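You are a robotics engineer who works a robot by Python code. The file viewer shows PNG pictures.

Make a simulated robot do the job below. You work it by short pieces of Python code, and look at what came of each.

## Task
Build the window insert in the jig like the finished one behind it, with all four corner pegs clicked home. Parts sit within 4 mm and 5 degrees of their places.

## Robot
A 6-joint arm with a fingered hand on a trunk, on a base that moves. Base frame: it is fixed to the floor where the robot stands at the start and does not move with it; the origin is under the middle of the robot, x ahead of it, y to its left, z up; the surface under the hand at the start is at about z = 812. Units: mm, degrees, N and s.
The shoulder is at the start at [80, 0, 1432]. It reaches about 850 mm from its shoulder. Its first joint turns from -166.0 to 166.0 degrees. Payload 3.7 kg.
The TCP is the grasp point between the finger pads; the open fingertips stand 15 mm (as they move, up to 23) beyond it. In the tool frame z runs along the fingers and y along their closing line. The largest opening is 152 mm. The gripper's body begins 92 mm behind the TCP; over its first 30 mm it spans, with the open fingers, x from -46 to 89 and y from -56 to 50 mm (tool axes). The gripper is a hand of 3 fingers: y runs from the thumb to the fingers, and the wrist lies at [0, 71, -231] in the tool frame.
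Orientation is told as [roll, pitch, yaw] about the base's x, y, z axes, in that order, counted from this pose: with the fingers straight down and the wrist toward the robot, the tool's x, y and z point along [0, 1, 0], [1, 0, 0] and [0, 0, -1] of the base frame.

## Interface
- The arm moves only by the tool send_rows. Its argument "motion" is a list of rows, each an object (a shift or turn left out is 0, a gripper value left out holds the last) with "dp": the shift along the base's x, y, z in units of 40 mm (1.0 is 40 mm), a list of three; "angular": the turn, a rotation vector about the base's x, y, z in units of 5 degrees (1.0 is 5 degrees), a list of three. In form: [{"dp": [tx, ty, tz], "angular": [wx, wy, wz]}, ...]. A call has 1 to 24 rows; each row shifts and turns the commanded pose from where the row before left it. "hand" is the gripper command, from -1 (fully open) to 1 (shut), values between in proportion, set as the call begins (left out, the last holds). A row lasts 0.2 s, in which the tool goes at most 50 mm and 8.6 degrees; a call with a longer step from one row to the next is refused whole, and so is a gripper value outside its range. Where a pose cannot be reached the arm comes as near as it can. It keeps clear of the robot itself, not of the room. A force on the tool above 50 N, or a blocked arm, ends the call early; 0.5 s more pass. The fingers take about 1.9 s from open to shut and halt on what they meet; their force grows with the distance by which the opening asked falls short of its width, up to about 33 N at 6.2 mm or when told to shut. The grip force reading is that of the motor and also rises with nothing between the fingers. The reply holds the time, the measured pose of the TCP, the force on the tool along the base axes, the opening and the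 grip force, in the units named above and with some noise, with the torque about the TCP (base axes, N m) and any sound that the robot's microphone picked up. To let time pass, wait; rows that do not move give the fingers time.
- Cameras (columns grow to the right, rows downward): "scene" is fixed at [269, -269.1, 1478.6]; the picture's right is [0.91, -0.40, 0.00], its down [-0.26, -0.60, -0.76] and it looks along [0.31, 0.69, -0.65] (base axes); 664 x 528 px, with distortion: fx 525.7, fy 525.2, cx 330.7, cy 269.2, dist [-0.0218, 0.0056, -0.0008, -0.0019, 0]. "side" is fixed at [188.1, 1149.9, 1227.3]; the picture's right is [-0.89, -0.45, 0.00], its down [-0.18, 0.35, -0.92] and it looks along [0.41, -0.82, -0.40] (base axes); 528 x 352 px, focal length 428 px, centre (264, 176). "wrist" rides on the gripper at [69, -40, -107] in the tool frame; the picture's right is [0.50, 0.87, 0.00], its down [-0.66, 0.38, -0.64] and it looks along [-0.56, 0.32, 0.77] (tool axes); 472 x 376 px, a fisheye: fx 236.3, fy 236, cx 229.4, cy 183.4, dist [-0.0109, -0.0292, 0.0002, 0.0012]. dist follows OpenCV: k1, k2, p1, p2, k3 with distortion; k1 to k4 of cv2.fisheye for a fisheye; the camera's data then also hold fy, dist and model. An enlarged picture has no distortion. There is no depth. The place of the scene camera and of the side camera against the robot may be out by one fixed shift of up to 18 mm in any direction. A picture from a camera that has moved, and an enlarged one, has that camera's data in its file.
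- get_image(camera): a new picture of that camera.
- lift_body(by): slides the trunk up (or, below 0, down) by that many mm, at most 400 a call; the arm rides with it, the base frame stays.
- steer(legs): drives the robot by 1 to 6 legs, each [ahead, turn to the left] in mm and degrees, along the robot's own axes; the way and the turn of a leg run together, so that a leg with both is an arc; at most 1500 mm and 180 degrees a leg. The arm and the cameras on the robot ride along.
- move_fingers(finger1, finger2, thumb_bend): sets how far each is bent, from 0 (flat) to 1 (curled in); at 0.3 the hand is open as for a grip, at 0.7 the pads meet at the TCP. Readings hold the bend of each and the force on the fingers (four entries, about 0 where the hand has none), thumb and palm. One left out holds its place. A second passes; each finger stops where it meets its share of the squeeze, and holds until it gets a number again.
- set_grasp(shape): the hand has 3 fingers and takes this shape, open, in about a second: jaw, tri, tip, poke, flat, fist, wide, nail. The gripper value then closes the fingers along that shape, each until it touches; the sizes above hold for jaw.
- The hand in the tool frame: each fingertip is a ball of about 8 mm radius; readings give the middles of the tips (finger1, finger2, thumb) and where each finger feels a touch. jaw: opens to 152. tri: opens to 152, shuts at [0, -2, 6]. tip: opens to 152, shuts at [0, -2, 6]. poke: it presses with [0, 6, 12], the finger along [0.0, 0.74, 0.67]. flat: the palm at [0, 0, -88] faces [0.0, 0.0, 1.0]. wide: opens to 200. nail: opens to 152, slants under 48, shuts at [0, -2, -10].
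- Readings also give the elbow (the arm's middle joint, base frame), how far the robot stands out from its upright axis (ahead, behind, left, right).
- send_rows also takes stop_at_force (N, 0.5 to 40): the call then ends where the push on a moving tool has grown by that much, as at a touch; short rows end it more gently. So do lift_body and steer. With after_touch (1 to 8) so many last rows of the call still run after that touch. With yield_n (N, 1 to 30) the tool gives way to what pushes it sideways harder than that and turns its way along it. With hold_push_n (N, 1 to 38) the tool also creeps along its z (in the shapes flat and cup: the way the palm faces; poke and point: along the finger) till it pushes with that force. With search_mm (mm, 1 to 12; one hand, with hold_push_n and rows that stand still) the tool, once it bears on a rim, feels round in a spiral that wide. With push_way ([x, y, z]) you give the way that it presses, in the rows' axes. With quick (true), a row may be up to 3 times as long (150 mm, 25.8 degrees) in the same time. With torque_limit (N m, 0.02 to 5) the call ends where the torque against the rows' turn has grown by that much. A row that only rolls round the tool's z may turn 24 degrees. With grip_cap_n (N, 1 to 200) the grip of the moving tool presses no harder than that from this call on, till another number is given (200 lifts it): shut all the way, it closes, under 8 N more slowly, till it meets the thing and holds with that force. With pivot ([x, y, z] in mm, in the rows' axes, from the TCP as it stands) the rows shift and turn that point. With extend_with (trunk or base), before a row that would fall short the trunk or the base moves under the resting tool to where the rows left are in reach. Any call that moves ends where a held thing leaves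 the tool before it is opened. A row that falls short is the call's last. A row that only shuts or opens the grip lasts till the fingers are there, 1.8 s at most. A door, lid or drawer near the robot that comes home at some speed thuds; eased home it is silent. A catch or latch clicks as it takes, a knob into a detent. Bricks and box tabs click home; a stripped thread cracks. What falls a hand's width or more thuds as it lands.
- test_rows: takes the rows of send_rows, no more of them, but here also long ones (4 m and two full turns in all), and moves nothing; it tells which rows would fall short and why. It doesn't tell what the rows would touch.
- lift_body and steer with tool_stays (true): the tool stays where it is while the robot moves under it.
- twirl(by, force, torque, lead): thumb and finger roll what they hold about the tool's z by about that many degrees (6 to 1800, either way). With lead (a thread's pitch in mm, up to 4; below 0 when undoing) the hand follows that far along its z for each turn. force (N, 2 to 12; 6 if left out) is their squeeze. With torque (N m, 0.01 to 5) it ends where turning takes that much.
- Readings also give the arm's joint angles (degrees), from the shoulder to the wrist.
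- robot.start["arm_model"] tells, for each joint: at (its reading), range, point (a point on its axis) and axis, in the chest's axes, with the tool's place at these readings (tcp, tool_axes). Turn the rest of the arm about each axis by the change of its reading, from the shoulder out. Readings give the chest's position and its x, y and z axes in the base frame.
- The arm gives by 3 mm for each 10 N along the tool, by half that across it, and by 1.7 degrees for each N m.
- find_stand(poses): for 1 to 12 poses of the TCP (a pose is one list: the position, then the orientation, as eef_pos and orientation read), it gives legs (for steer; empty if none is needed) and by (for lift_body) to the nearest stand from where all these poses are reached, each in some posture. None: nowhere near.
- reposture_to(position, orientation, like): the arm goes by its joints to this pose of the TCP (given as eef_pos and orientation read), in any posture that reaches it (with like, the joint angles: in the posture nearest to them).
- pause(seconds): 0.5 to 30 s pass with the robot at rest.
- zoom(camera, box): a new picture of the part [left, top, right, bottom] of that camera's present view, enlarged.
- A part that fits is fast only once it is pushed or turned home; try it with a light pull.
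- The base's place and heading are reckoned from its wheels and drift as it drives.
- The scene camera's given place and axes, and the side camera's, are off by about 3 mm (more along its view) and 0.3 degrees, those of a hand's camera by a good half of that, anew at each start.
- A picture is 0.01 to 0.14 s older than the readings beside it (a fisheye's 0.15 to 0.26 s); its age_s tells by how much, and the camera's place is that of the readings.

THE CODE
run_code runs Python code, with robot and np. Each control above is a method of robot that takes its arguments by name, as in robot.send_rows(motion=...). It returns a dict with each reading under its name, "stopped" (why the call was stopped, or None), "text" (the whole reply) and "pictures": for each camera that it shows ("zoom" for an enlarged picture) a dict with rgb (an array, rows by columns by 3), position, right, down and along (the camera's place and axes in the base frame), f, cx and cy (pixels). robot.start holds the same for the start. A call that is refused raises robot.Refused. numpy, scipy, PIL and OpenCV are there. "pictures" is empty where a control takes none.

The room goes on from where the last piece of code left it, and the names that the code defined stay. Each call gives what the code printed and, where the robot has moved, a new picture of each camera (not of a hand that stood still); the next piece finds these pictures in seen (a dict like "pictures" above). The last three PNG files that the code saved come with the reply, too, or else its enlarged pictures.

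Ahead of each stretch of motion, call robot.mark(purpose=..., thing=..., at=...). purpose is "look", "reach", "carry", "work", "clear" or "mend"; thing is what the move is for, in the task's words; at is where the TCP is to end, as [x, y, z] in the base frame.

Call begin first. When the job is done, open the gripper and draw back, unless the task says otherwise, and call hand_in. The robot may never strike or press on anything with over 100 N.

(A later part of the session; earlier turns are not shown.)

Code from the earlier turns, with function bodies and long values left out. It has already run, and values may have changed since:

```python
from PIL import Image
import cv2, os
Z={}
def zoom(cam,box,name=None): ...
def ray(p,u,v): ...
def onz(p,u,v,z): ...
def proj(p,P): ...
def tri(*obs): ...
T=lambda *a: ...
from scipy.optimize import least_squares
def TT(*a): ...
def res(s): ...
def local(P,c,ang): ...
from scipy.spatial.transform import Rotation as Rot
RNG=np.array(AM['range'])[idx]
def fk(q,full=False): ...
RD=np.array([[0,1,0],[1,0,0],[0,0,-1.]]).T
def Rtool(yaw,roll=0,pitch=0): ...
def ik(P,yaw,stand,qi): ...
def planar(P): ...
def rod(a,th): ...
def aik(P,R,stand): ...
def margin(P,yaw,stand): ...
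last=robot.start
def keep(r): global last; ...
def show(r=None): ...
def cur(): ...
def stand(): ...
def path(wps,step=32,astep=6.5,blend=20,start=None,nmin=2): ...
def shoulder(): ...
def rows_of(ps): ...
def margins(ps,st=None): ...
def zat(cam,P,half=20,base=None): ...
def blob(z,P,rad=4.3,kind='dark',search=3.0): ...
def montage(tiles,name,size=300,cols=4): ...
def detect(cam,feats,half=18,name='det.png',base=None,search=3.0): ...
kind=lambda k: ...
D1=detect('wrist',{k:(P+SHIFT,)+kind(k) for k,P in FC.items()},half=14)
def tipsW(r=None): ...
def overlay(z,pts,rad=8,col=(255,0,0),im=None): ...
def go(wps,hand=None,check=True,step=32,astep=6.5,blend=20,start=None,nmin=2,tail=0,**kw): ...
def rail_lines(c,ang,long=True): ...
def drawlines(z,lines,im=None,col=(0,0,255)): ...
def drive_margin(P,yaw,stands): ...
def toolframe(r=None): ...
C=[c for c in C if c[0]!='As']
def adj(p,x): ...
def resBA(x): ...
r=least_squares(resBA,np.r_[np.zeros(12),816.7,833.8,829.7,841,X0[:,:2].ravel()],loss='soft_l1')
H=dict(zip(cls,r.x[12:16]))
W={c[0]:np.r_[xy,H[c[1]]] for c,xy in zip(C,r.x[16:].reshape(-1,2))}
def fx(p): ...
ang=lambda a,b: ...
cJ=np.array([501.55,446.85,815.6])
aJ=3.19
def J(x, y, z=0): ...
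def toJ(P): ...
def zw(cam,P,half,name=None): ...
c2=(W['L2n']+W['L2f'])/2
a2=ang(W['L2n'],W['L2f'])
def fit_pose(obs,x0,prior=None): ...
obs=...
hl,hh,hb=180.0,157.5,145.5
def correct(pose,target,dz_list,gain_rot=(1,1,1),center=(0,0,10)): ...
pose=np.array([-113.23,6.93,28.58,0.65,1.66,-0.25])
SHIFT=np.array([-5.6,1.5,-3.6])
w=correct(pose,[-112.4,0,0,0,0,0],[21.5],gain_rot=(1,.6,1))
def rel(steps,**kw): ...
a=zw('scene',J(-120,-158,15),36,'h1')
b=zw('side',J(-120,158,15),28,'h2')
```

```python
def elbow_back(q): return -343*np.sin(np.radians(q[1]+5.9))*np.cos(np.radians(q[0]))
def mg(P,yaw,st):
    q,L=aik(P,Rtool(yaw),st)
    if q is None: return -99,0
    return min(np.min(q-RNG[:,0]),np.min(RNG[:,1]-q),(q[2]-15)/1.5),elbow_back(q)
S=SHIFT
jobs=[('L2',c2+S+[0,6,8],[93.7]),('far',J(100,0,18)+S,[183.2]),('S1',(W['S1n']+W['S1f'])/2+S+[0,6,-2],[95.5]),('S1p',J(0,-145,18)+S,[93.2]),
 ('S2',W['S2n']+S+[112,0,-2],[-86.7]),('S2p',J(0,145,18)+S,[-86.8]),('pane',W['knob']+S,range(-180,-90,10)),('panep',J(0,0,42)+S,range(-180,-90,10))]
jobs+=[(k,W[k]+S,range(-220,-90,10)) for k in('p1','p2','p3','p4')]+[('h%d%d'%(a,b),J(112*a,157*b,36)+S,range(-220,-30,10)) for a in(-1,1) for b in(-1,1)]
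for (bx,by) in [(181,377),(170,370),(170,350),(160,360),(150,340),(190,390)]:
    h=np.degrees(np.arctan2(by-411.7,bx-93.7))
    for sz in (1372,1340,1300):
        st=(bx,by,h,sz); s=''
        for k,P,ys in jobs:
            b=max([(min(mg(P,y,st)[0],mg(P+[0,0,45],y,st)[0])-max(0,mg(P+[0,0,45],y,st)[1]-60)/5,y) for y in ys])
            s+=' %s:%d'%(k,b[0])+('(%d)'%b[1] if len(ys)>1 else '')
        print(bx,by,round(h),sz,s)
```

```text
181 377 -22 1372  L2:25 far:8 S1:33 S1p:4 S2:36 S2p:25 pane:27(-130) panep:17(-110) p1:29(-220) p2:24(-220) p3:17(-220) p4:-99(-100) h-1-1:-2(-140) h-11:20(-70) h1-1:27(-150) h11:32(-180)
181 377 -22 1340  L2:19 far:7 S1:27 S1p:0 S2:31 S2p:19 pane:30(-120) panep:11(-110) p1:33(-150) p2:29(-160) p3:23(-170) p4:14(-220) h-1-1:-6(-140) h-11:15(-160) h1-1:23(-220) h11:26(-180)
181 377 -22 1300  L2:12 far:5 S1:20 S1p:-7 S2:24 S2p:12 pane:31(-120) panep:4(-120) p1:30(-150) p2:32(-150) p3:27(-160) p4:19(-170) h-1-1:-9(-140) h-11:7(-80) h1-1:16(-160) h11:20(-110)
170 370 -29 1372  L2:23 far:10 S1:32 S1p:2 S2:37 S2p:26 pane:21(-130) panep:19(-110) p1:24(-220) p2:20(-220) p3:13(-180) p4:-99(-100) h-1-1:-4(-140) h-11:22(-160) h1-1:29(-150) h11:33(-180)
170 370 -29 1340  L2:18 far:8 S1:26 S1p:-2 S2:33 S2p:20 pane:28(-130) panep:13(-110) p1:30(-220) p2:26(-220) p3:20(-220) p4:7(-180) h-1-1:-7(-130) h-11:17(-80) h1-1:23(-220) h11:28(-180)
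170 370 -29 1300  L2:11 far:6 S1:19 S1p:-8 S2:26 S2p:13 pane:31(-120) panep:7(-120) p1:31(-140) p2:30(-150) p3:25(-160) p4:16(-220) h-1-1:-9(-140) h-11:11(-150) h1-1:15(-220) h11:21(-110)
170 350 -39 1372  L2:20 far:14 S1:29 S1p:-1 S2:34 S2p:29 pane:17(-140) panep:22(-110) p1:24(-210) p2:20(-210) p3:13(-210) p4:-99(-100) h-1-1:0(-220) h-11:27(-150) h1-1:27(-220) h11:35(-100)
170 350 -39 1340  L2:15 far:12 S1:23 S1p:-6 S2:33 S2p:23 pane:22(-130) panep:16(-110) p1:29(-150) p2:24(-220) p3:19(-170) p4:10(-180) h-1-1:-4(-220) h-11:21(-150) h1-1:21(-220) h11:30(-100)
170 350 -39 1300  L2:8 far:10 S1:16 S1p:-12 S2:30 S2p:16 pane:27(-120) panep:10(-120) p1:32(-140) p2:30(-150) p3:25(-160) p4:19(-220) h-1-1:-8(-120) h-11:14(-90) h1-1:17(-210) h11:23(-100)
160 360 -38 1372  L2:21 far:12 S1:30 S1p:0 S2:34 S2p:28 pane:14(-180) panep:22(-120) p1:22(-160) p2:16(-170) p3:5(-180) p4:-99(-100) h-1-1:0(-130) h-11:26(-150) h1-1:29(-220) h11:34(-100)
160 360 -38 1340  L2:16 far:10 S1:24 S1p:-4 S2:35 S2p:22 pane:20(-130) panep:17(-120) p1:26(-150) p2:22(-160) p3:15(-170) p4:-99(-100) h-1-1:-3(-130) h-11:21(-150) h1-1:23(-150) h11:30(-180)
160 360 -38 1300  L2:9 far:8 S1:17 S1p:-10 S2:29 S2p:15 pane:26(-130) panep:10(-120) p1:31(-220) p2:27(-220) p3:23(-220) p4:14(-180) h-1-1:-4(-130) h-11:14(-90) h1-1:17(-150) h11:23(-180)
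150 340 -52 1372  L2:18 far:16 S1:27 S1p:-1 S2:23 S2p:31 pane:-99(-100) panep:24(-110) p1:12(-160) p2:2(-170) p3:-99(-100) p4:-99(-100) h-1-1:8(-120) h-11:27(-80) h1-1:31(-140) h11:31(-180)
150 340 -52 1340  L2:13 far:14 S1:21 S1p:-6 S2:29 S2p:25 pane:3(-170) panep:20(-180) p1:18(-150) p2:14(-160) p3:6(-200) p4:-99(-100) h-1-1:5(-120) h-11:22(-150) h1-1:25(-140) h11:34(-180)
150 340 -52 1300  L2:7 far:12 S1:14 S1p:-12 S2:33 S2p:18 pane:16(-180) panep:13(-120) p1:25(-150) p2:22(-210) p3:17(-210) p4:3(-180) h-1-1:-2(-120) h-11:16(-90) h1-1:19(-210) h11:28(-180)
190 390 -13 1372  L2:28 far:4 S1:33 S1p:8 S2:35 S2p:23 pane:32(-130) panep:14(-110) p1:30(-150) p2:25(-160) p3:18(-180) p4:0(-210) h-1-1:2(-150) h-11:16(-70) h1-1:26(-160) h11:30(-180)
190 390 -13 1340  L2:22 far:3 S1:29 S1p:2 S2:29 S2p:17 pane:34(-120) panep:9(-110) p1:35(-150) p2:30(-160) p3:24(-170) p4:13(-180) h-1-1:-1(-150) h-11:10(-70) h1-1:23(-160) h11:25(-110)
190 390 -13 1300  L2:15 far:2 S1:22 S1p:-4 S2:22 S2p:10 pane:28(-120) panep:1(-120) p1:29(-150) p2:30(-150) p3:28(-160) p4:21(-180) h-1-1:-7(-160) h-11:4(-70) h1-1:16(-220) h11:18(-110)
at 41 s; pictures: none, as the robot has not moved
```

```python
for bx,by in[(180,388),(175,400)]:
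  h=np.degrees(np.arctan2(by-411.7,bx-93.7))
  for sz in (1372,1400,1430):
    st=(bx,by,h,sz); print(st,'far',mg(J(100,0,18)+S,183.2,st)[0],'far+25',mg(J(100,25,18)+S,183.2,st)[0],'S1p',mg(J(0,-145,55)+S,93.2,st)[0],'S1',mg(jobs[2][1],95.5,st)[0],'S2',mg(jobs[4][1],-86.7,st)[0],'p1',mg(W['p1']+S,-160,st)[0],'pane',mg(W['knob']+S,-150,st)[0])
    for yaw in (-130,-150,-170,-200):
        q,L=aik(J(-112,-157,70)+S,Rtool(yaw),st); print('   ',yaw,q,round(elbow_back(q)))
print(last['elbow'],last['stands out'])
print(robot.find_stand(poses=[[393,290,850,0,0,-150],[780,281,835,0,0,-160],[809,127,835,0,0,-170],[597,460,830,0,0,-176.8],[510,710,818,0,0,-87],[506,300,830,0,0,93]])['text'])
```

```text
(180, 388, np.float64(-15.356189161848253), 1372) far 7.004739534835437 far+25 12.046668533124489 S1p 8.72218223674895 S1 39.55094851357143 S2 41.80528169989174 p1 29.704910733609125 pane 13.192175203358488
    -130 [  40.94  -21.36  134.6    44.27 -117.9    93.64] 69
    -150 [  42.04  -26.03  137.36   41.55 -104.56  105.95] 88
    -170 [ 39.35 -30.78 139.68  35.53 -89.33 121.19] 112
    -200 [ 24.04 -35.89 141.69  13.3  -67.98 159.84] 157
(180, 388, np.float64(-15.356189161848253), 1400) far 8.213031247326285 far+25 13.628542420220356 S1p 13.417544810854324 S1 42.76937264148984 S2 42.717845627049485 p1 24.059507488960463 pane 15.441541933501753
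    -130 [  40.94  -22.49  129.1    42.1  -113.06   88.61] 74
    -150 [ 42.04 -27.02 131.7   40.62 -99.55 101.49] 92
    -170 [ 39.35 -31.56 133.89  35.75 -83.98 117.35] 115
    -200 [ 24.04 -36.38 135.75  14.02 -61.73 158.16] 159
(180, 388, np.float64(-15.356189161848253), 1430) far 9.691861237302305 far+25 15.557263469474947 S1p 18.409474605863494 S1 41.17732673605616 S2 37.445366661087945 p1 15.559044333674677 pane 19.03387391360651
    -130 [  40.94  -23.02  122.88   40.44 -107.99   83.86] 76
    -150 [ 42.04 -27.37 125.36  40.09 -94.44  97.12] 93
    -170 [ 39.35 -31.7  127.43  36.35 -78.65 113.43] 115
    -200 [ 24.04 -36.24 129.19  15.   -55.52 156.28] 158
(175, 400, np.float64(-8.1892921879689), 1372) far 2.2832625230964823 far+25 7.557169657863994 S1p 11.82254068381441 S1 37.909424945616934 S2 42.033882138342435 p1 27.306772179585977 pane 16.46340108861176
    -130 [  51.14  -17.66  132.09   44.85 -120.69   92.32] 44
    -150 [  52.57  -22.15  135.1    42.47 -107.85  104.68] 58
    -170 [ 50.87 -26.81 137.77  36.97 -93.4  119.1 ] 77
    -200 [ 39.26 -32.33 140.34  18.13 -72.2  152.58] 118
(175, 400, np.float64(-8.1892921879689), 1400) far 3.1231540247034104 far+25 8.807298617613412 S1p 16.573849885527693 S1 41.11158706352285 S2 44.95740746898417 p1 21.171933671541655 pane 18.980935437076425
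    -130 [  51.14  -18.87  126.7    42.4  -115.91   87.15] 48
    -150 [  52.57  -23.26  129.57   41.25 -102.9   100.09] 62
    -170 [ 50.87 -27.77 132.09  36.91 -88.1  115.11] 81
    -200 [ 39.26 -33.03 134.5   18.92 -66.   150.36] 121
(175, 400, np.float64(-8.1892921879689), 1430) far 4.154816579810017 far+25 10.337842112446822 S1p 21.61016672008782 S1 38.34015136050084 S2 39.84329384028924 p1 10.970649192829404 pane 19.633324351582615
    -130 [  51.14  -19.51  120.58   40.46 -110.84   82.29] 51
    -150 [ 52.57 -23.76 123.34  40.44 -97.79  95.61] 64
    -170 [ 50.87 -28.09 125.73  37.24 -82.77 111.07] 82
    -200 [ 39.26 -33.08 128.01  20.04 -59.83 147.91] 121
[41.5, 511.6, 1037.9] [268.0, 268.0, 304.0, 339.0]
legs: None
by: None
at 41 s; pictures: scene, wrist, side
```

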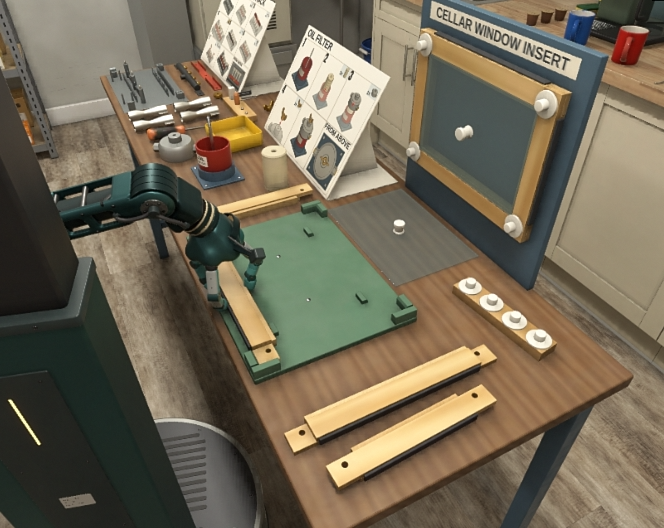

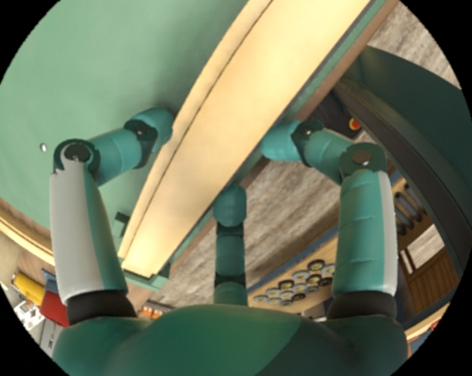

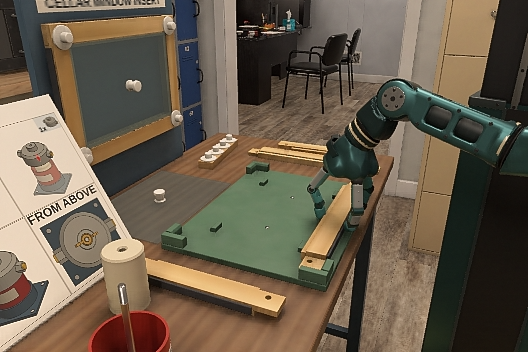

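```python
def equiv(P,yaw,st):
    x,y,h,z=stand(); d=np.array(P,float)-[st[0],st[1],st[3]]
    return rod([0,0,1],np.radians(h-st[2]))@d+[x,y,z], yaw+h-st[2]
A=(180,386,-16.6,1372)
for yaw in(-150,-170):
    Pe,ye=equiv(J(-112,-157,70)+S,yaw,A)
    P,O=cur(); p1,y1=equiv([520,330,900],-140,A)
    ps=np.array([np.r_[P,O],np.r_[P+[0,0,70],O],np.r_[p1,0,0,y1],np.r_[Pe,0,0,ye]])
    print(Pe,ye,robot.test_rows(motion=rows_of(ps))['text'])
st=stand()
qa=aik([363.5,441,895],Rtool(-176.3),st)[0]; qb=aik([548,146,900],Rtool(93.7),st)[0]; print(qa,qb)
Rz=rod([0,0,1],np.radians(st[2]))
for t in np.linspace(0,1,11):
    p,R=fk(qa+(qb-qa)*t); p=Rz@p+[st[0],st[1],st[3]]; R=Rz@R; print(p,np.degrees(np.arccos(-R[2,2])).round())
sts=[(93.7,411.7,h,1372) for h in (77,50,20,-16)]+[(140,398,-16,1372),A]
print(drive_margin((548,146,900),93.7,sts))
```

```text
[180.78 630.46 883.1 ] -56.4 would fall short: row 2, 3 (row 2: the arm would meet the robot's body; short by 187.0 mm and 62.0 degrees; no clear posture reaches the last pose from here; it does with the base -100.0 mm ahead and 0.0 to the left; it does with the tool turned by [15.0, -3.0, 0.0] degrees about the base axes; with extend_with the robot looks for a place from which the rows are in reach)
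fingertips at the last pose, as now bent (base frame): [[207.0, 632.0, 880.0], [170.0, 607.0, 879.0], [157.0, 666.0, 877.0]]
[180.78 630.46 883.1 ] -76.4 would fall short: row 2, 3 (row 2: the arm would meet the robot's body; short by 187.0 mm and 62.0 degrees; no clear posture reaches the last pose from here; it does with the base -100.0 mm ahead and 0.0 to the left; it does with the tool turned by [15.0, 4.0, 0.0] degrees about the base axes; with extend_with the robot looks for a place from which the rows are in reach)
fingertips at the last pose, as now bent (base frame): [[206.0, 623.0, 880.0], [162.0, 612.0, 879.0], [171.0, 672.0, 877.0]]
[ 93.37 -15.87 133.48  12.96 -79.62 161.99] [ 109.33   40.08   56.67  -32.84  -73.41 -123.07]
code38:15: RuntimeWarning: invalid value encountered in arccos
  p,R=fk(qa+(qb-qa)*t); p=Rz@p+[st[0],st[1],st[3]]; R=Rz@R; print(p,np.degrees(np.arccos(-R[2,2])).round())
[363.34 441.03 894.91] nan
[394.64 362.23 888.45] 21.0
[436.07 293.86 901.22] 41.0
[486.1  243.67 923.43] 57.0
[539.84 214.26 943.66] 68.0
[589.38 202.72 952.69] 72.0
[625.53 201.96 946.67] 69.0
[640.34 202.91 928.51] 58.0
[629.95 197.14 907.  ] 42.0
[596.39 178.86 893.89] 22.0
[547.81 146.02 899.83] nan
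[41.0, 36.0, 30.0, 25.0, 22.0, 21.0]
at 41 s; pictures: scene, wrist, side
```

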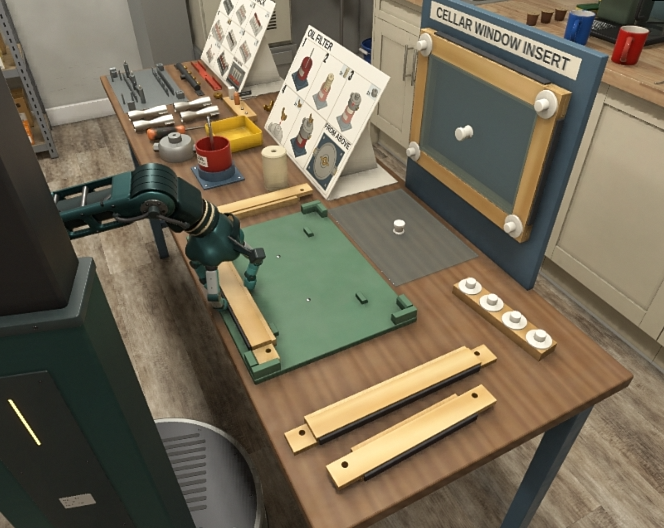

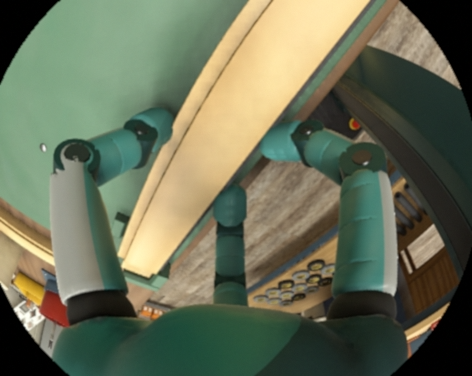

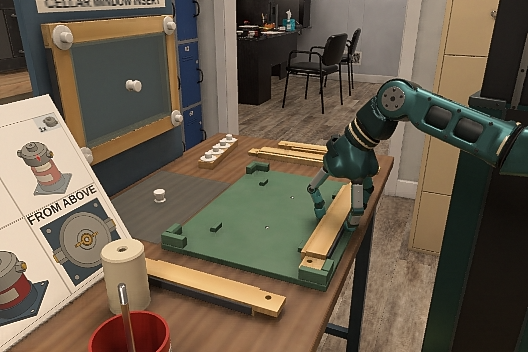

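```python
import re
def probe(azr,relw=-140,z=883):
    st=stand(); sh=shoulder(); P,O=cur(); az0=-12; az1=st[2]+azr
    ps=[np.r_[P,0,0,-176.1],np.r_[P[0]+60,P[1],z,0,0,-165]]
    for a in np.linspace(az0,az1,5): ps.append(np.r_[sh[:2]+400*np.array([np.cos(np.radians(a)),np.sin(np.radians(a))]),z,0,0,a+relw])
    for rho in np.arange(340,100,-15): ps.append(np.r_[sh[:2]+rho*np.array([np.cos(np.radians(az1)),np.sin(np.radians(az1))]),z,0,0,az1+relw])
    ps=np.array(ps); t=robot.test_rows(motion=rows_of(ps))['text']; m=re.search(r'\(row (\d+): ([^;]*)',t)
    if not m: return 'all ok'
    i=int(m.group(1)); out=[]
    for j in(i-1,i):
        q=aik(ps[j,:3],Rtool(ps[j,5]),st)[0]; e=fk(q,True)[2][2]; out.append((round(np.linalg.norm(ps[j,:2]-sh[:2])),q[:3],e))
    return m.group(2),out
for a in(-90,-70,-55,-40,-20,0,20,40): print(a,probe(a))
```

```text
-90 all ok
-70 all ok
-55 all ok
-40 all ok
-20 ("the arm would meet the robot's body", [(205, array([ 36.69, -22.38, 135.22]), array([   1.75,   58.1 , -328.79])), (190, array([ 38.41, -25.12, 136.83]), array([  -8.7 ,   70.13, -323.75]))])
0 ("the arm would meet the robot's body", [(220, array([ 15.24, -19.66, 133.46]), array([   1.01,   21.32, -333.06])), (205, array([ 16.67, -22.36, 135.21]), array([ -13.39,   27.76, -328.83]))])
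20 ("the arm would meet the robot's body", [(220, array([ -4.77, -19.64, 133.45]), array([  -1.48,   -7.  , -333.09])), (205, array([ -3.33, -22.34, 135.2 ]), array([ -17.21,   -5.87, -328.87]))])
40 ("the arm would meet the robot's body", [(220, array([-24.76, -19.62, 133.44]), array([   5.84,  -34.4 , -333.12])), (205, array([-23.33, -22.32, 135.19]), array([  -9.32,  -38.72, -328.91]))])
at 41 s; pictures: scene, wrist, side
```

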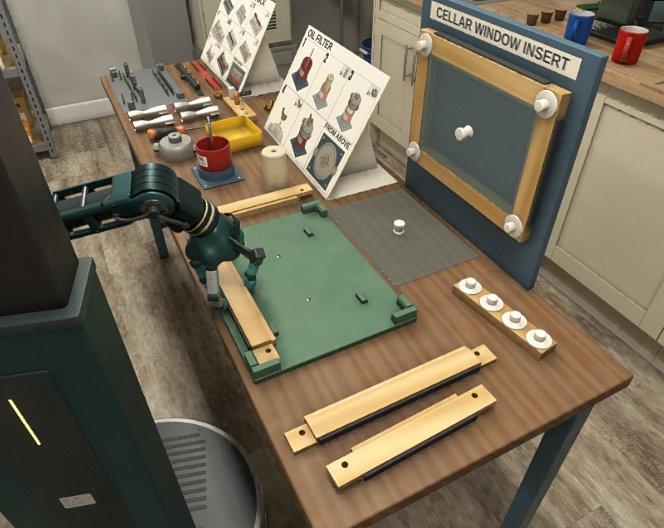

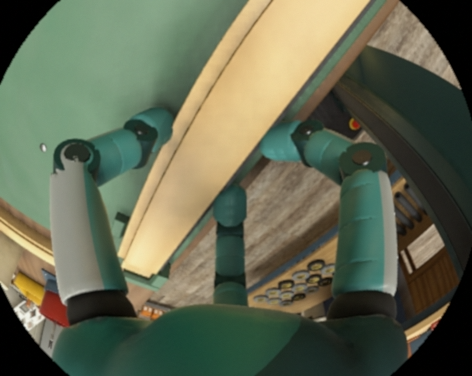

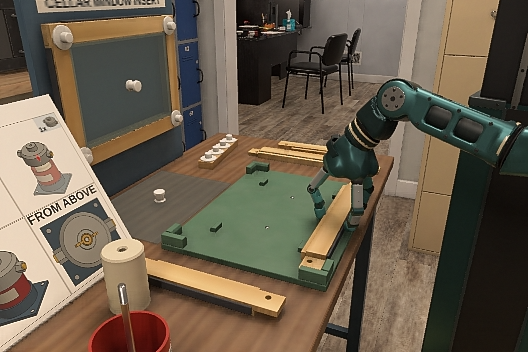

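```python
robot.mark(purpose='clear',thing='first long rail',at=[363.7,441,897])
rel([(0,0,0)]*4+[(0,0,8),(0,0,18),(0,0,26),(0,0,16)],hand=-0.06); show()
a=zw('scene',J(-120,-158,15),36,'h1'); b=zw('side',J(-120,158,15),28,'h2')
for z,s in((a,-1),(b,1)):
    e=blob(z,J(-112.4,s*157.5,10)); print(toJ(onz(z,*e[0],815.6+10)) if e else None)
```

```text
{'clock': 43.6, 'eef_pos': [363.0, 442.5, 897.6], 'orientation': [0.3, 1.1, -176.0], 'ft_force': [-0.3, -0.5, 0.5], 'ft_torque': [0.02, 0.0, 0.01], 'opening': 81.0, 'gripper_force': 0.0, 'finger forces': [0.0, 0.0, 0.0, 0.1, 0.0, 0.1], 'fingertips': [[41.3, 24.1, 6.5], [-41.2, 24.1, 5.9], [0.0, -49.1, 6.5]], 'joint angles': [94.2, -16.2, 0.0, 134.7, 13.6, -79.7, 161.1], 'chest position': [94.0, 413.5, 1371.9], 'robot x, y, heading': [93.7, 411.7, 77.0], 'stopped': None}
[-111.64 -156.99   10.  ]
[-111.28  156.93   10.  ]
at 44 s; pictures: scene, wrist, side, 110_zoom.png, 111_zoom.png
```

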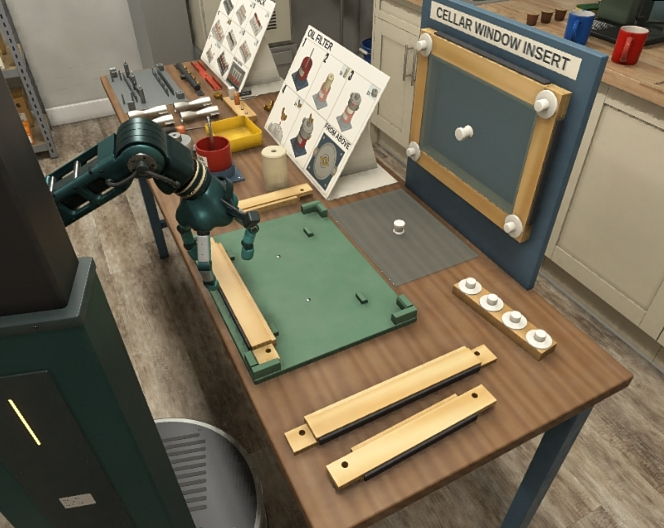

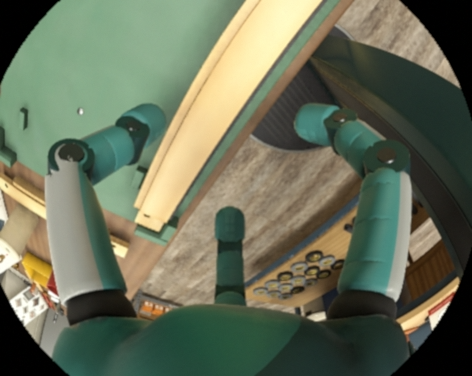

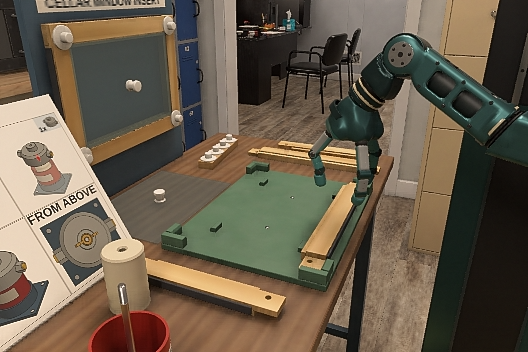

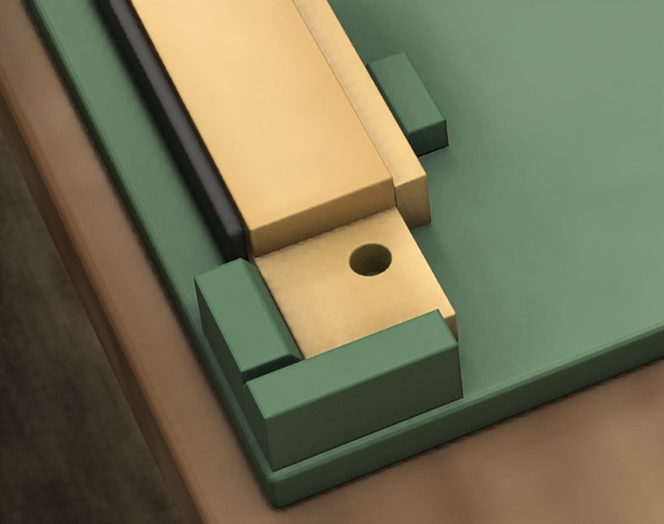

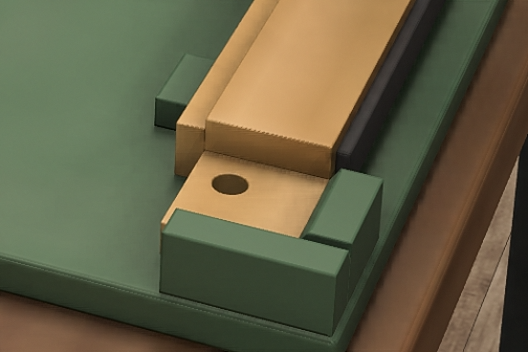

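```python
def hole(cam,P,half=14):
    z=zw(cam,P,half); e=blob(z,P,search=2.2)
    return (None if e is None else (z,)+tuple(e[0]))
for k in('L2n','L2f','S1n','S1f'):
    o=hole('scene',W[k]); X=onz(*o,W[k][2]); print(k,X-W[k]); W[k]=X
c2=(W['L2n']+W['L2f'])/2; a2=ang(W['L2n'],W['L2f'])
def axes(a): a=np.radians(a); return np.array([np.cos(a),np.sin(a),0]),np.array([-np.sin(a),np.cos(a),0])
ex,ey=axes(a2); g2=c2+20*ex+11.2*ey; t=g2+SHIFT; print(t,a2)
robot.mark(purpose='reach',thing='second long rail',at=[float(t[0]),float(t[1]),817.5])
qb=aik([t[0],t[1],895],Rtool(90+a2),stand())[0]; print(qb)
keep(robot.reposture_to(position=[float(t[0]),float(t[1]),895],orientation=[0,0,float(90+a2)],like=[float(x) for x in np.insert(qb,2,0)])); show()
```

```text
L2n [-0.05 -0.29  0.  ]
L2f [ 0.   -0.91  0.  ]
S1n [ 0.   -0.14  0.  ]
S1f [0.08 0.05 0.  ]
[567.22 152.96 810.  ] 3.5767747914990475
[ 107.55   43.52   49.09  -34.24  -71.01 -119.01]
{'clock': 49.5, 'eef_pos': [568.5, 153.2, 894.1], 'orientation': [0.0, 0.2, 93.7], 'ft_force': [0.5, 0.8, -0.5], 'ft_torque': [-0.02, 0.03, 0.01], 'opening': 81.0, 'gripper_force': 0.1, 'finger forces': [0.0, 0.0, 0.0, 0.0, 0.1, 0.0], 'fingertips': [[41.3, 24.1, 6.5], [-41.2, 24.1, 5.9], [0.0, -49.1, 6.5]], 'joint angles': [107.9, 44.0, 0.0, 48.0, -34.4, -70.2, -118.9], 'chest position': [94.2, 413.4, 1371.9], 'robot x, y, heading': [93.7, 411.7, 77.0], 'stopped': None}
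at 50 s; pictures: scene, wrist, side, 114_zoom.png, 115_zoom.png, 116_zoom.png
```

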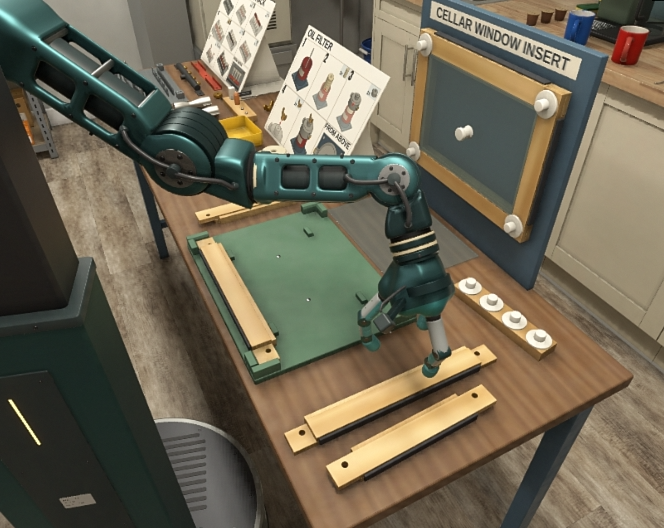

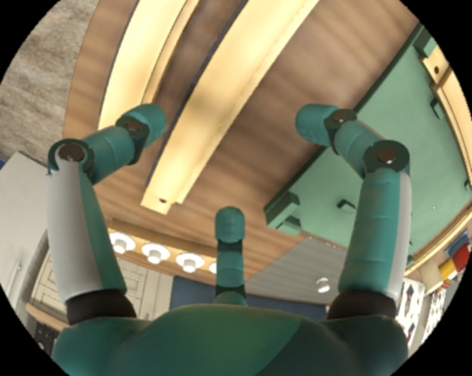

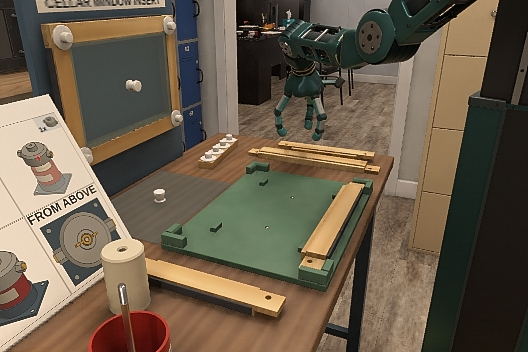

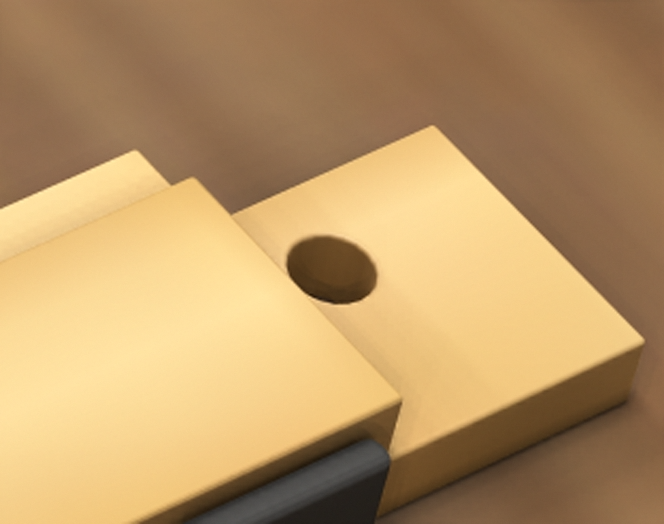

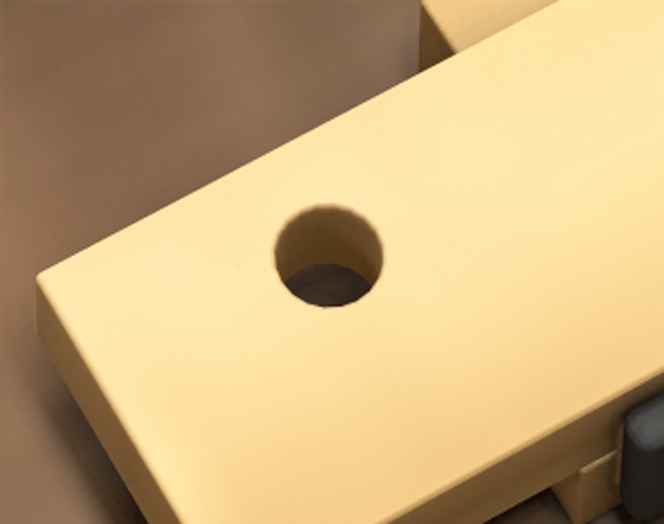

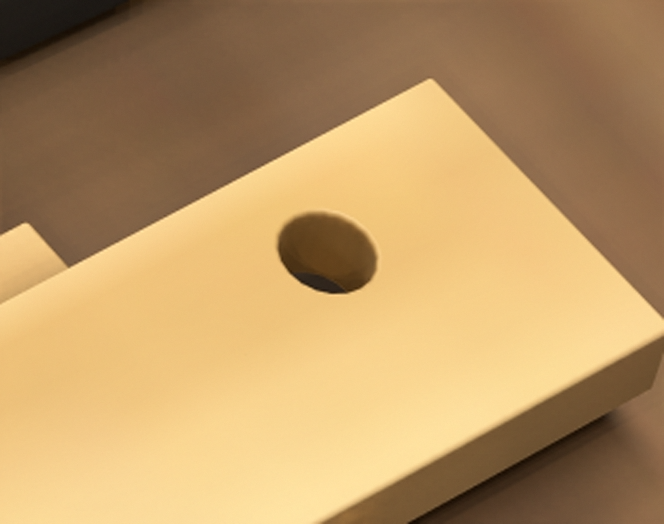

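```python
keep(robot.steer(legs=[[0,-89],[85,0]],tool_stays=True)); show()
```

```text
{'clock': 64.6, 'eef_pos': [564.6, 152.6, 894.4], 'orientation': [0.2, -0.1, 93.2], 'ft_force': [-0.4, -0.1, 0.9], 'ft_torque': [-0.01, -0.02, 0.02], 'opening': 81.0, 'gripper_force': 0.1, 'finger forces': [0.0, 0.0, 0.1, 0.1, 0.0, 0.1], 'fingertips': [[41.3, 24.1, 6.5], [-41.2, 24.1, 5.9], [0.0, -49.1, 6.5]], 'joint angles': [14.1, 10.3, 0.0, 105.6, -33.9, -92.8, -128.9], 'chest position': [174.0, 397.1, 1372.5], 'robot x, y, heading': [173.3, 395.9, -12.4], 'stopped': None}
at 65 s; pictures: scene, wrist, side
```

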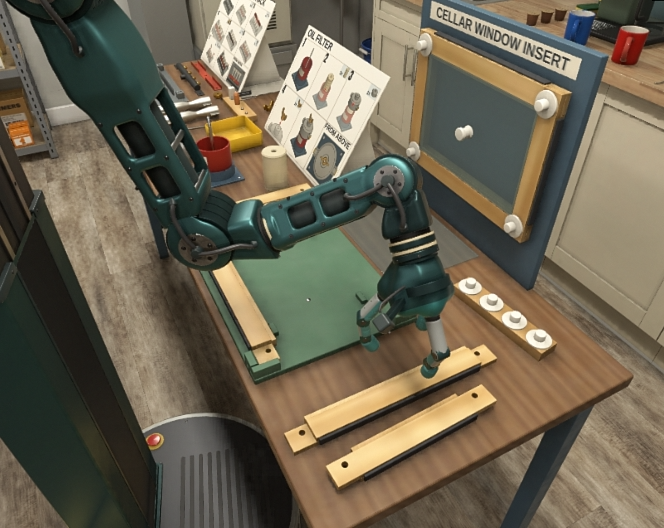

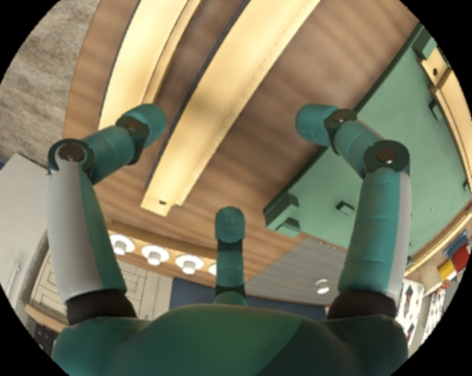

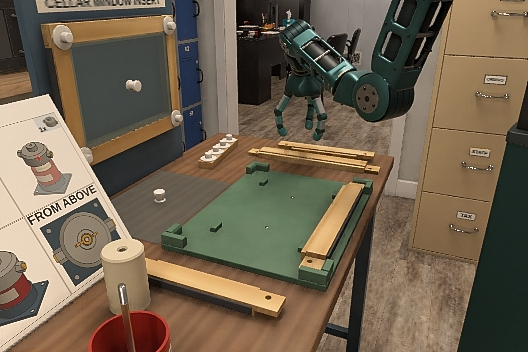

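```python
W['LNa']=J(-111.6,-157.3,10); W['LNb']=J(-111.3,157.3,10)
def screw(z,P):
    im=cv2.GaussianBlur(z['rgb'].astype(np.float32),(0,0),1.2); g=im[...,0]/(im[...,1]+1)
    u,v=proj(z,P)[0]; rp=4*z['f']/((np.array(P)-z['position'])@z['along'])
    yy,xx=np.mgrid[:g.shape[0],:g.shape[1]]; m=np.hypot(xx-u,yy-v)<rp*4
    if m.sum()<10: return None
    b=((g>np.median(g[m])+0.12)&m).astype(np.uint8); n,lab,st,ce=cv2.connectedComponentsWithStats(b)
    if n<2: return None
    i=1+np.argmax(st[1:,4]); return (tuple(ce[i]),(2*rp,2*rp),0)
_blob=blob
def blob(z,P,rad=4.3,kind='dark',search=3.0):
    return screw(z,P) if kind=='screw' else _blob(z,P,rad,kind,search)
F={k:(W[k]+SHIFT,'screw' if k[:2]=='sc' else 'dark',4.3) for k in('L2f','LNa','sc1','sc2')}
D2=detect('wrist',F,half=14)
for k,(z,u,v) in D2.items(): print(k,onz(z,u,v,W[k][2]+SHIFT[2])-W[k])
Z['wB']=zoom('wrist',[255,180,335,260]); Z['wL']=zoom('wrist',[100,170,220,290])
```

```text
L2f [-9.25  0.78 -3.6 ]
LNa [-10.77   3.01  -3.6 ]
sc1 [-8.75  1.79 -3.6 ]
sc2 [-3.02  9.9  -3.6 ]
at 65 s; pictures: det.png
```

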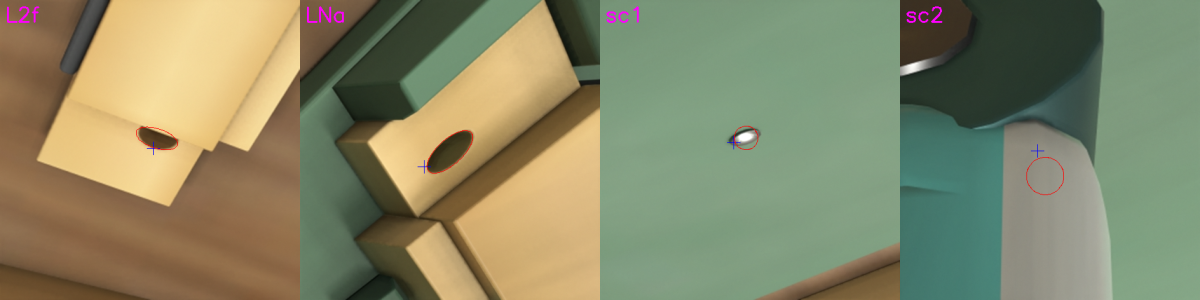

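```python
Image.fromarray(Z['wB']['rgb']).save('a.png'); Image.fromarray(Z['wL']['rgb']).save('b.png')
Z['wA']=zoom('wrist',[392,10,472,130]); Image.fromarray(Z['wA']['rgb']).save('c.png')
```

```text
at 65 s; pictures: a.png, b.png, c.png
```

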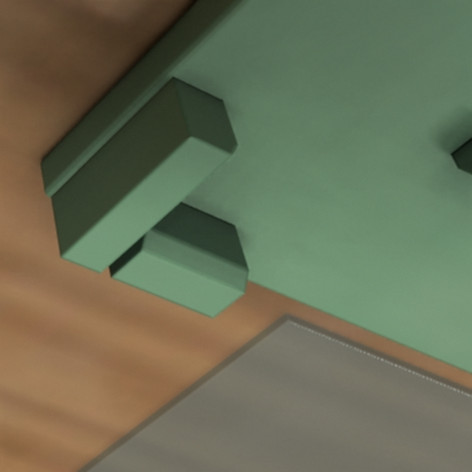

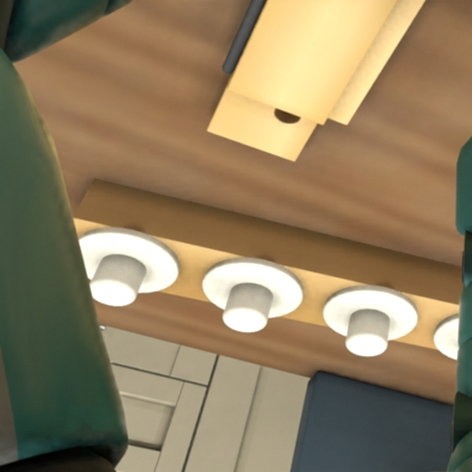

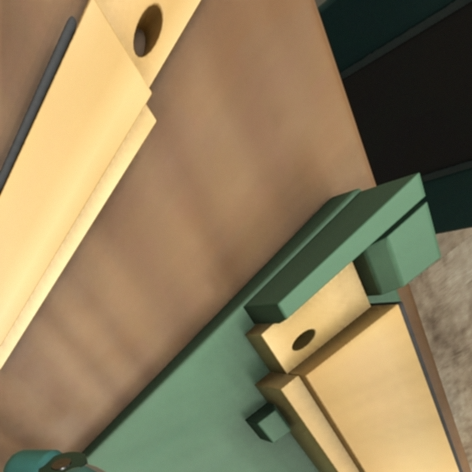

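```python
ex,ey=axes(a2)
Wold={c[0]:np.r_[xy,H[c[1]]] for c,xy in zip(C,r.x[16:].reshape(-1,2))} if hasattr(r,'x') else None
Wo=dict(L2n=np.array([396.29,129.5,813.6]),L2f=np.array([710.87,149.78,813.6]),S1n=W['S1n'],S1f=W['S1f'],L1n=onz(fx(Z['endsN']),216,91.5,813.6),S2n=W['S2n'],S2f=onz(fx(Z['jD']),279.5,97.5,823.6),sc1=W['sc1'],sc2=W['sc2'])
W['S2f']=Wo['S2f']
OBS0=[(D1[k][0],D1[k][1],D1[k][2],Wo[k]) for k in('L1n','L2n','L2f','S1n','S1f')]
OBS0+=[(Z[n],u,v,Wo[k]) for k,n,u,v in[('sc1','w1',290,144),('sc2','w1',102,402),('S2n','w0',218,141),('S2f','w0',308,233),('L1n','w2',101.5,203),('L2n','w2',67.5,247),('S1n','w2',69.5,305),('S1f','w2',252,354)]]
OBSA=[D2[k]+(W[k],) for k in('LNa','sc1')]+[(Z['wB'],61,257,W['Bc']),(Z['wB'],192,137,W['Be']),(Z['wB'],214,317,W['Bs']),(Z['wL'],207,130,c2+180*ex-23*ey),(Z['wL'],295,161,c2+180*ex+11*ey),
 (Z['wL'],113,292,W['p4']),(Z['wL'],245,319,W['p3']),(Z['wL'],366,344,W['p2']),(Z['wA'],148,31,W['L2n']),(Z['wA'],420,173,W['Ac']),(Z['wA'],283,318,W['Ae'])]
WC=np.array([[0.50,0.87,0.00],[-0.66,0.38,-0.64],[-0.56,0.32,0.77]])
def toolR_of(p):
    # tool rotation from the picture's axes (zooms of the fisheye may be turned, so remember it per view)
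    return p['_R']
for o in OBS0[:5]: o[0]['_R']=Rtool(-87.9,-0.3,0.3)
for o in OBS0[5:]: o[0]['_R']=Rtool(0)
for o in OBSA: o[0]['_R']=toolframe()[1]
def wadj(p,e):
    R=p['_R']; return adj(p,np.r_[R@e[:3],R@e[3:]])
def toB(P,T): 
    c=np.array([500,400,0.]); return rod([0,0,1],np.radians(T[3]))@(np.array(P)-c)+c+T[:3]
def fitall(x):
    e=x[:6]; out=[]
    for OB,T in((OBS0,np.r_[x[6:8],x[12],x[8]]),(OBSA,np.r_[x[9:11],x[12],x[11]])):
        for p,u,v,P in OB:
            o,d=ray(wadj(p,e),u,v); w=toB(P,T)-o; out+=list((w-d*(w@d))/(0.3+np.linalg.norm(w)/800))
    return np.r_[out,e[:3]/1.5,e[3:]/.2,(x[12]+3.6)/.5]
rr=least_squares(fitall,np.r_[np.zeros(6),-5.6,7.1,0,-9,2,0,-3.6],loss='soft_l1'); x=rr.x
print(x[:6],x[6:9],x[9:12],x[12]); print(np.linalg.norm(rr.fun[:-7].reshape(-1,3),axis=1).round(1))
WE=x[:6].copy(); TA=np.r_[x[9:11],x[12],x[11]]
```

```text
[-0.98  0.22  0.79 -0.07 -0.18 -0.03] [-5.9   6.   -0.15] [-8.09  2.53 -0.3 ] -3.522208935726872
[ 0.5  0.2  0.1  0.3  0.2  0.5  0.4  1.2  1.4  0.2  0.5  0.1  0.4  0.7  0.5  0.6  0.5  0.8  0.6  0.6  0.5  0.7  0.6  0.7  0.8 11.7]
at 65 s; pictures: none, as the robot has not moved
```

```python
B_=lambda P: toB(P,TA)
SHIFT=B_(cJ)-cJ
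t=B_(g2); yw=90+a2+TA[3]; print(t,yw)
go([((t[0],t[1],842),yw)],step=20); show()
go([((t[0],t[1],834),yw),((t[0],t[1],817.3),yw)],step=5,blend=3,stop_at_force=5); show(); print(tipsW())
```

```text
[563.41 153.61 810.08] 93.27260112528047
{'clock': 65.8, 'eef_pos': [563.3, 155.8, 842.5], 'orientation': [0.0, 0.0, 93.3], 'ft_force': [-0.2, -0.3, 0.5], 'ft_torque': [0.01, -0.01, 0.01], 'opening': 81.0, 'gripper_force': 0.2, 'finger forces': [0.0, 0.0, 0.0, 0.0, 0.1, 0.1], 'fingertips': [[41.3, 24.1, 6.5], [-41.2, 24.1, 5.9], [0.0, -49.1, 6.5]], 'joint angles': [13.9, 7.8, 0.0, 97.1, -34.2, -83.5, -122.4], 'chest position': [173.8, 397.1, 1371.8], 'robot x, y, heading': [173.2, 395.9, -12.4], 'stopped': None}
{'clock': 67.6, 'eef_pos': [565.0, 152.2, 816.8], 'orientation': [-0.1, 0.1, 93.3], 'ft_force': [-0.1, -0.3, -1.2], 'ft_torque': [0.0, -0.01, -0.01], 'opening': 81.0, 'gripper_force': 0.1, 'finger forces': [0.1, 0.1, 0.0, 0.1, 0.1, 0.0], 'fingertips': [[41.3, 24.1, 6.5], [-41.2, 24.1, 5.9], [0.0, -49.1, 6.5]], 'joint angles': [14.3, 7.8, 0.0, 92.0, -34.5, -79.1, -119.8], 'chest position': [174.0, 397.1, 1371.8], 'robot x, y, heading': [173.2, 395.9, -12.4], 'stopped': None}
[[522.39 173.87 810.19]
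 [604.76 178.62 810.93]
 [567.84 103.17 810.39]]
at 68 s; pictures: scene, wrist, side
```

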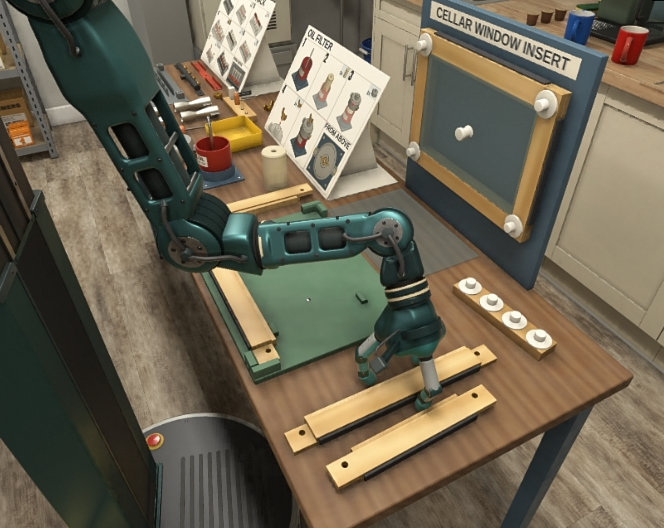

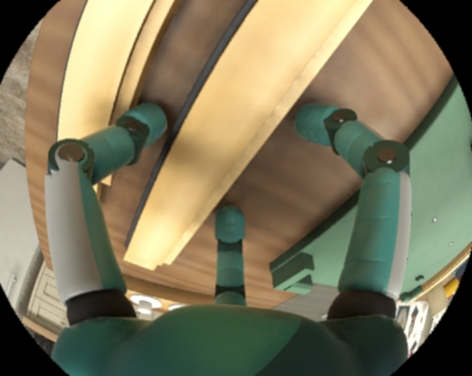

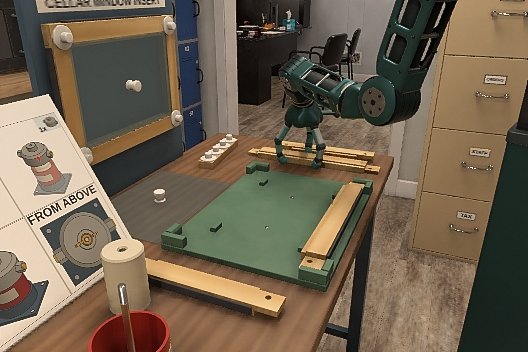

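```python
keep(robot.send_rows(motion=[{'dp':[0,0,0]}]*9,hand=1,grip_cap_n=18)); show()
```

```text
{'clock': 70.9, 'eef_pos': [564.7, 152.1, 816.6], 'orientation': [0.0, 0.1, 93.3], 'ft_force': [-0.4, 0.0, 0.7], 'ft_torque': [-0.02, -0.01, 0.03], 'opening': 55.4, 'gripper_force': 0.1, 'finger forces': [2.9, 0.0, 0.0, 0.0, 2.5, 0.1], 'fingertips': [[16.0, 9.2, 7.8], [-26.2, 15.4, 5.8], [-0.2, -49.5, 6.0]], 'joint angles': [14.3, 7.8, 0.0, 92.0, -34.5, -79.1, -119.8], 'chest position': [173.8, 397.3, 1371.8], 'robot x, y, heading': [173.2, 395.9, -12.4], 'stopped': None}
['mean force: [-0.07, 0.27, 0.02]', 'touch: [[16.5, 1.9, 7.4], -, [-0.1, -44.0, 5.9]]']
at 71 s; pictures: scene, wrist, side
```

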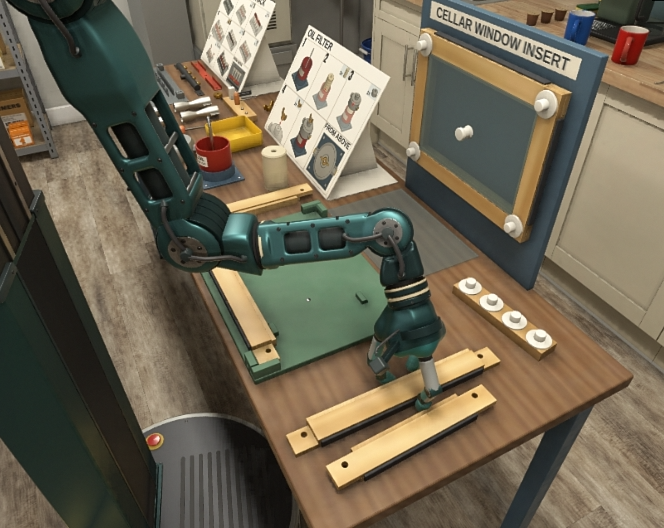

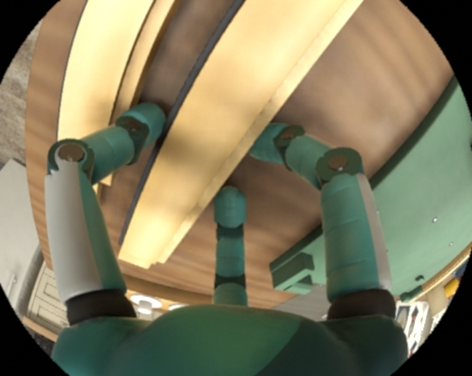

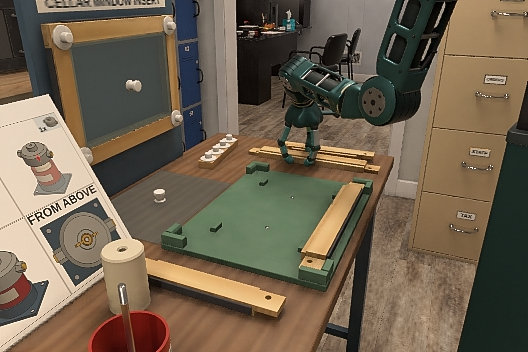

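```python
keep(robot.pause(seconds=0.8)); show(); print(last['bend'])
c=zoom('wrist',[110,30,370,290]); Image.fromarray(overlay(c,tipsW())).resize((944,944),Image.BICUBIC).save('c.png')
a=zw('scene',W['L2n']*.45+W['L2f']*.55,45); Image.fromarray(a['rgb']).save('a.png')
```

```text
{'clock': 71.7, 'eef_pos': [565.5, 152.9, 816.9], 'orientation': [0.0, 0.0, 93.3], 'ft_force': [-0.1, 1.1, -0.2], 'ft_torque': [-0.02, 0.0, 0.09], 'opening': 53.4, 'gripper_force': 17.9, 'finger forces': [14.0, 0.0, 0.0, 0.0, 13.9, 0.0], 'fingertips': [[7.0, 3.8, 5.2], [-15.4, 8.7, 1.3], [-0.2, -52.5, 5.5]], 'joint angles': [14.3, 7.8, 0.0, 91.9, -34.5, -79.0, -119.8], 'chest position': [174.1, 396.9, 1371.7], 'robot x, y, heading': [173.2, 395.9, -12.4], 'stopped': None}
['mean force: [-0.34, 0.3, 0.53]', 'touch: [[7.6, -1.1, 6.9], -, [0.5, -47.2, 6.7]]']
[0.7, 0.67, 0.47]
at 72 s; pictures: scene, wrist, side, c.png, a.png
```

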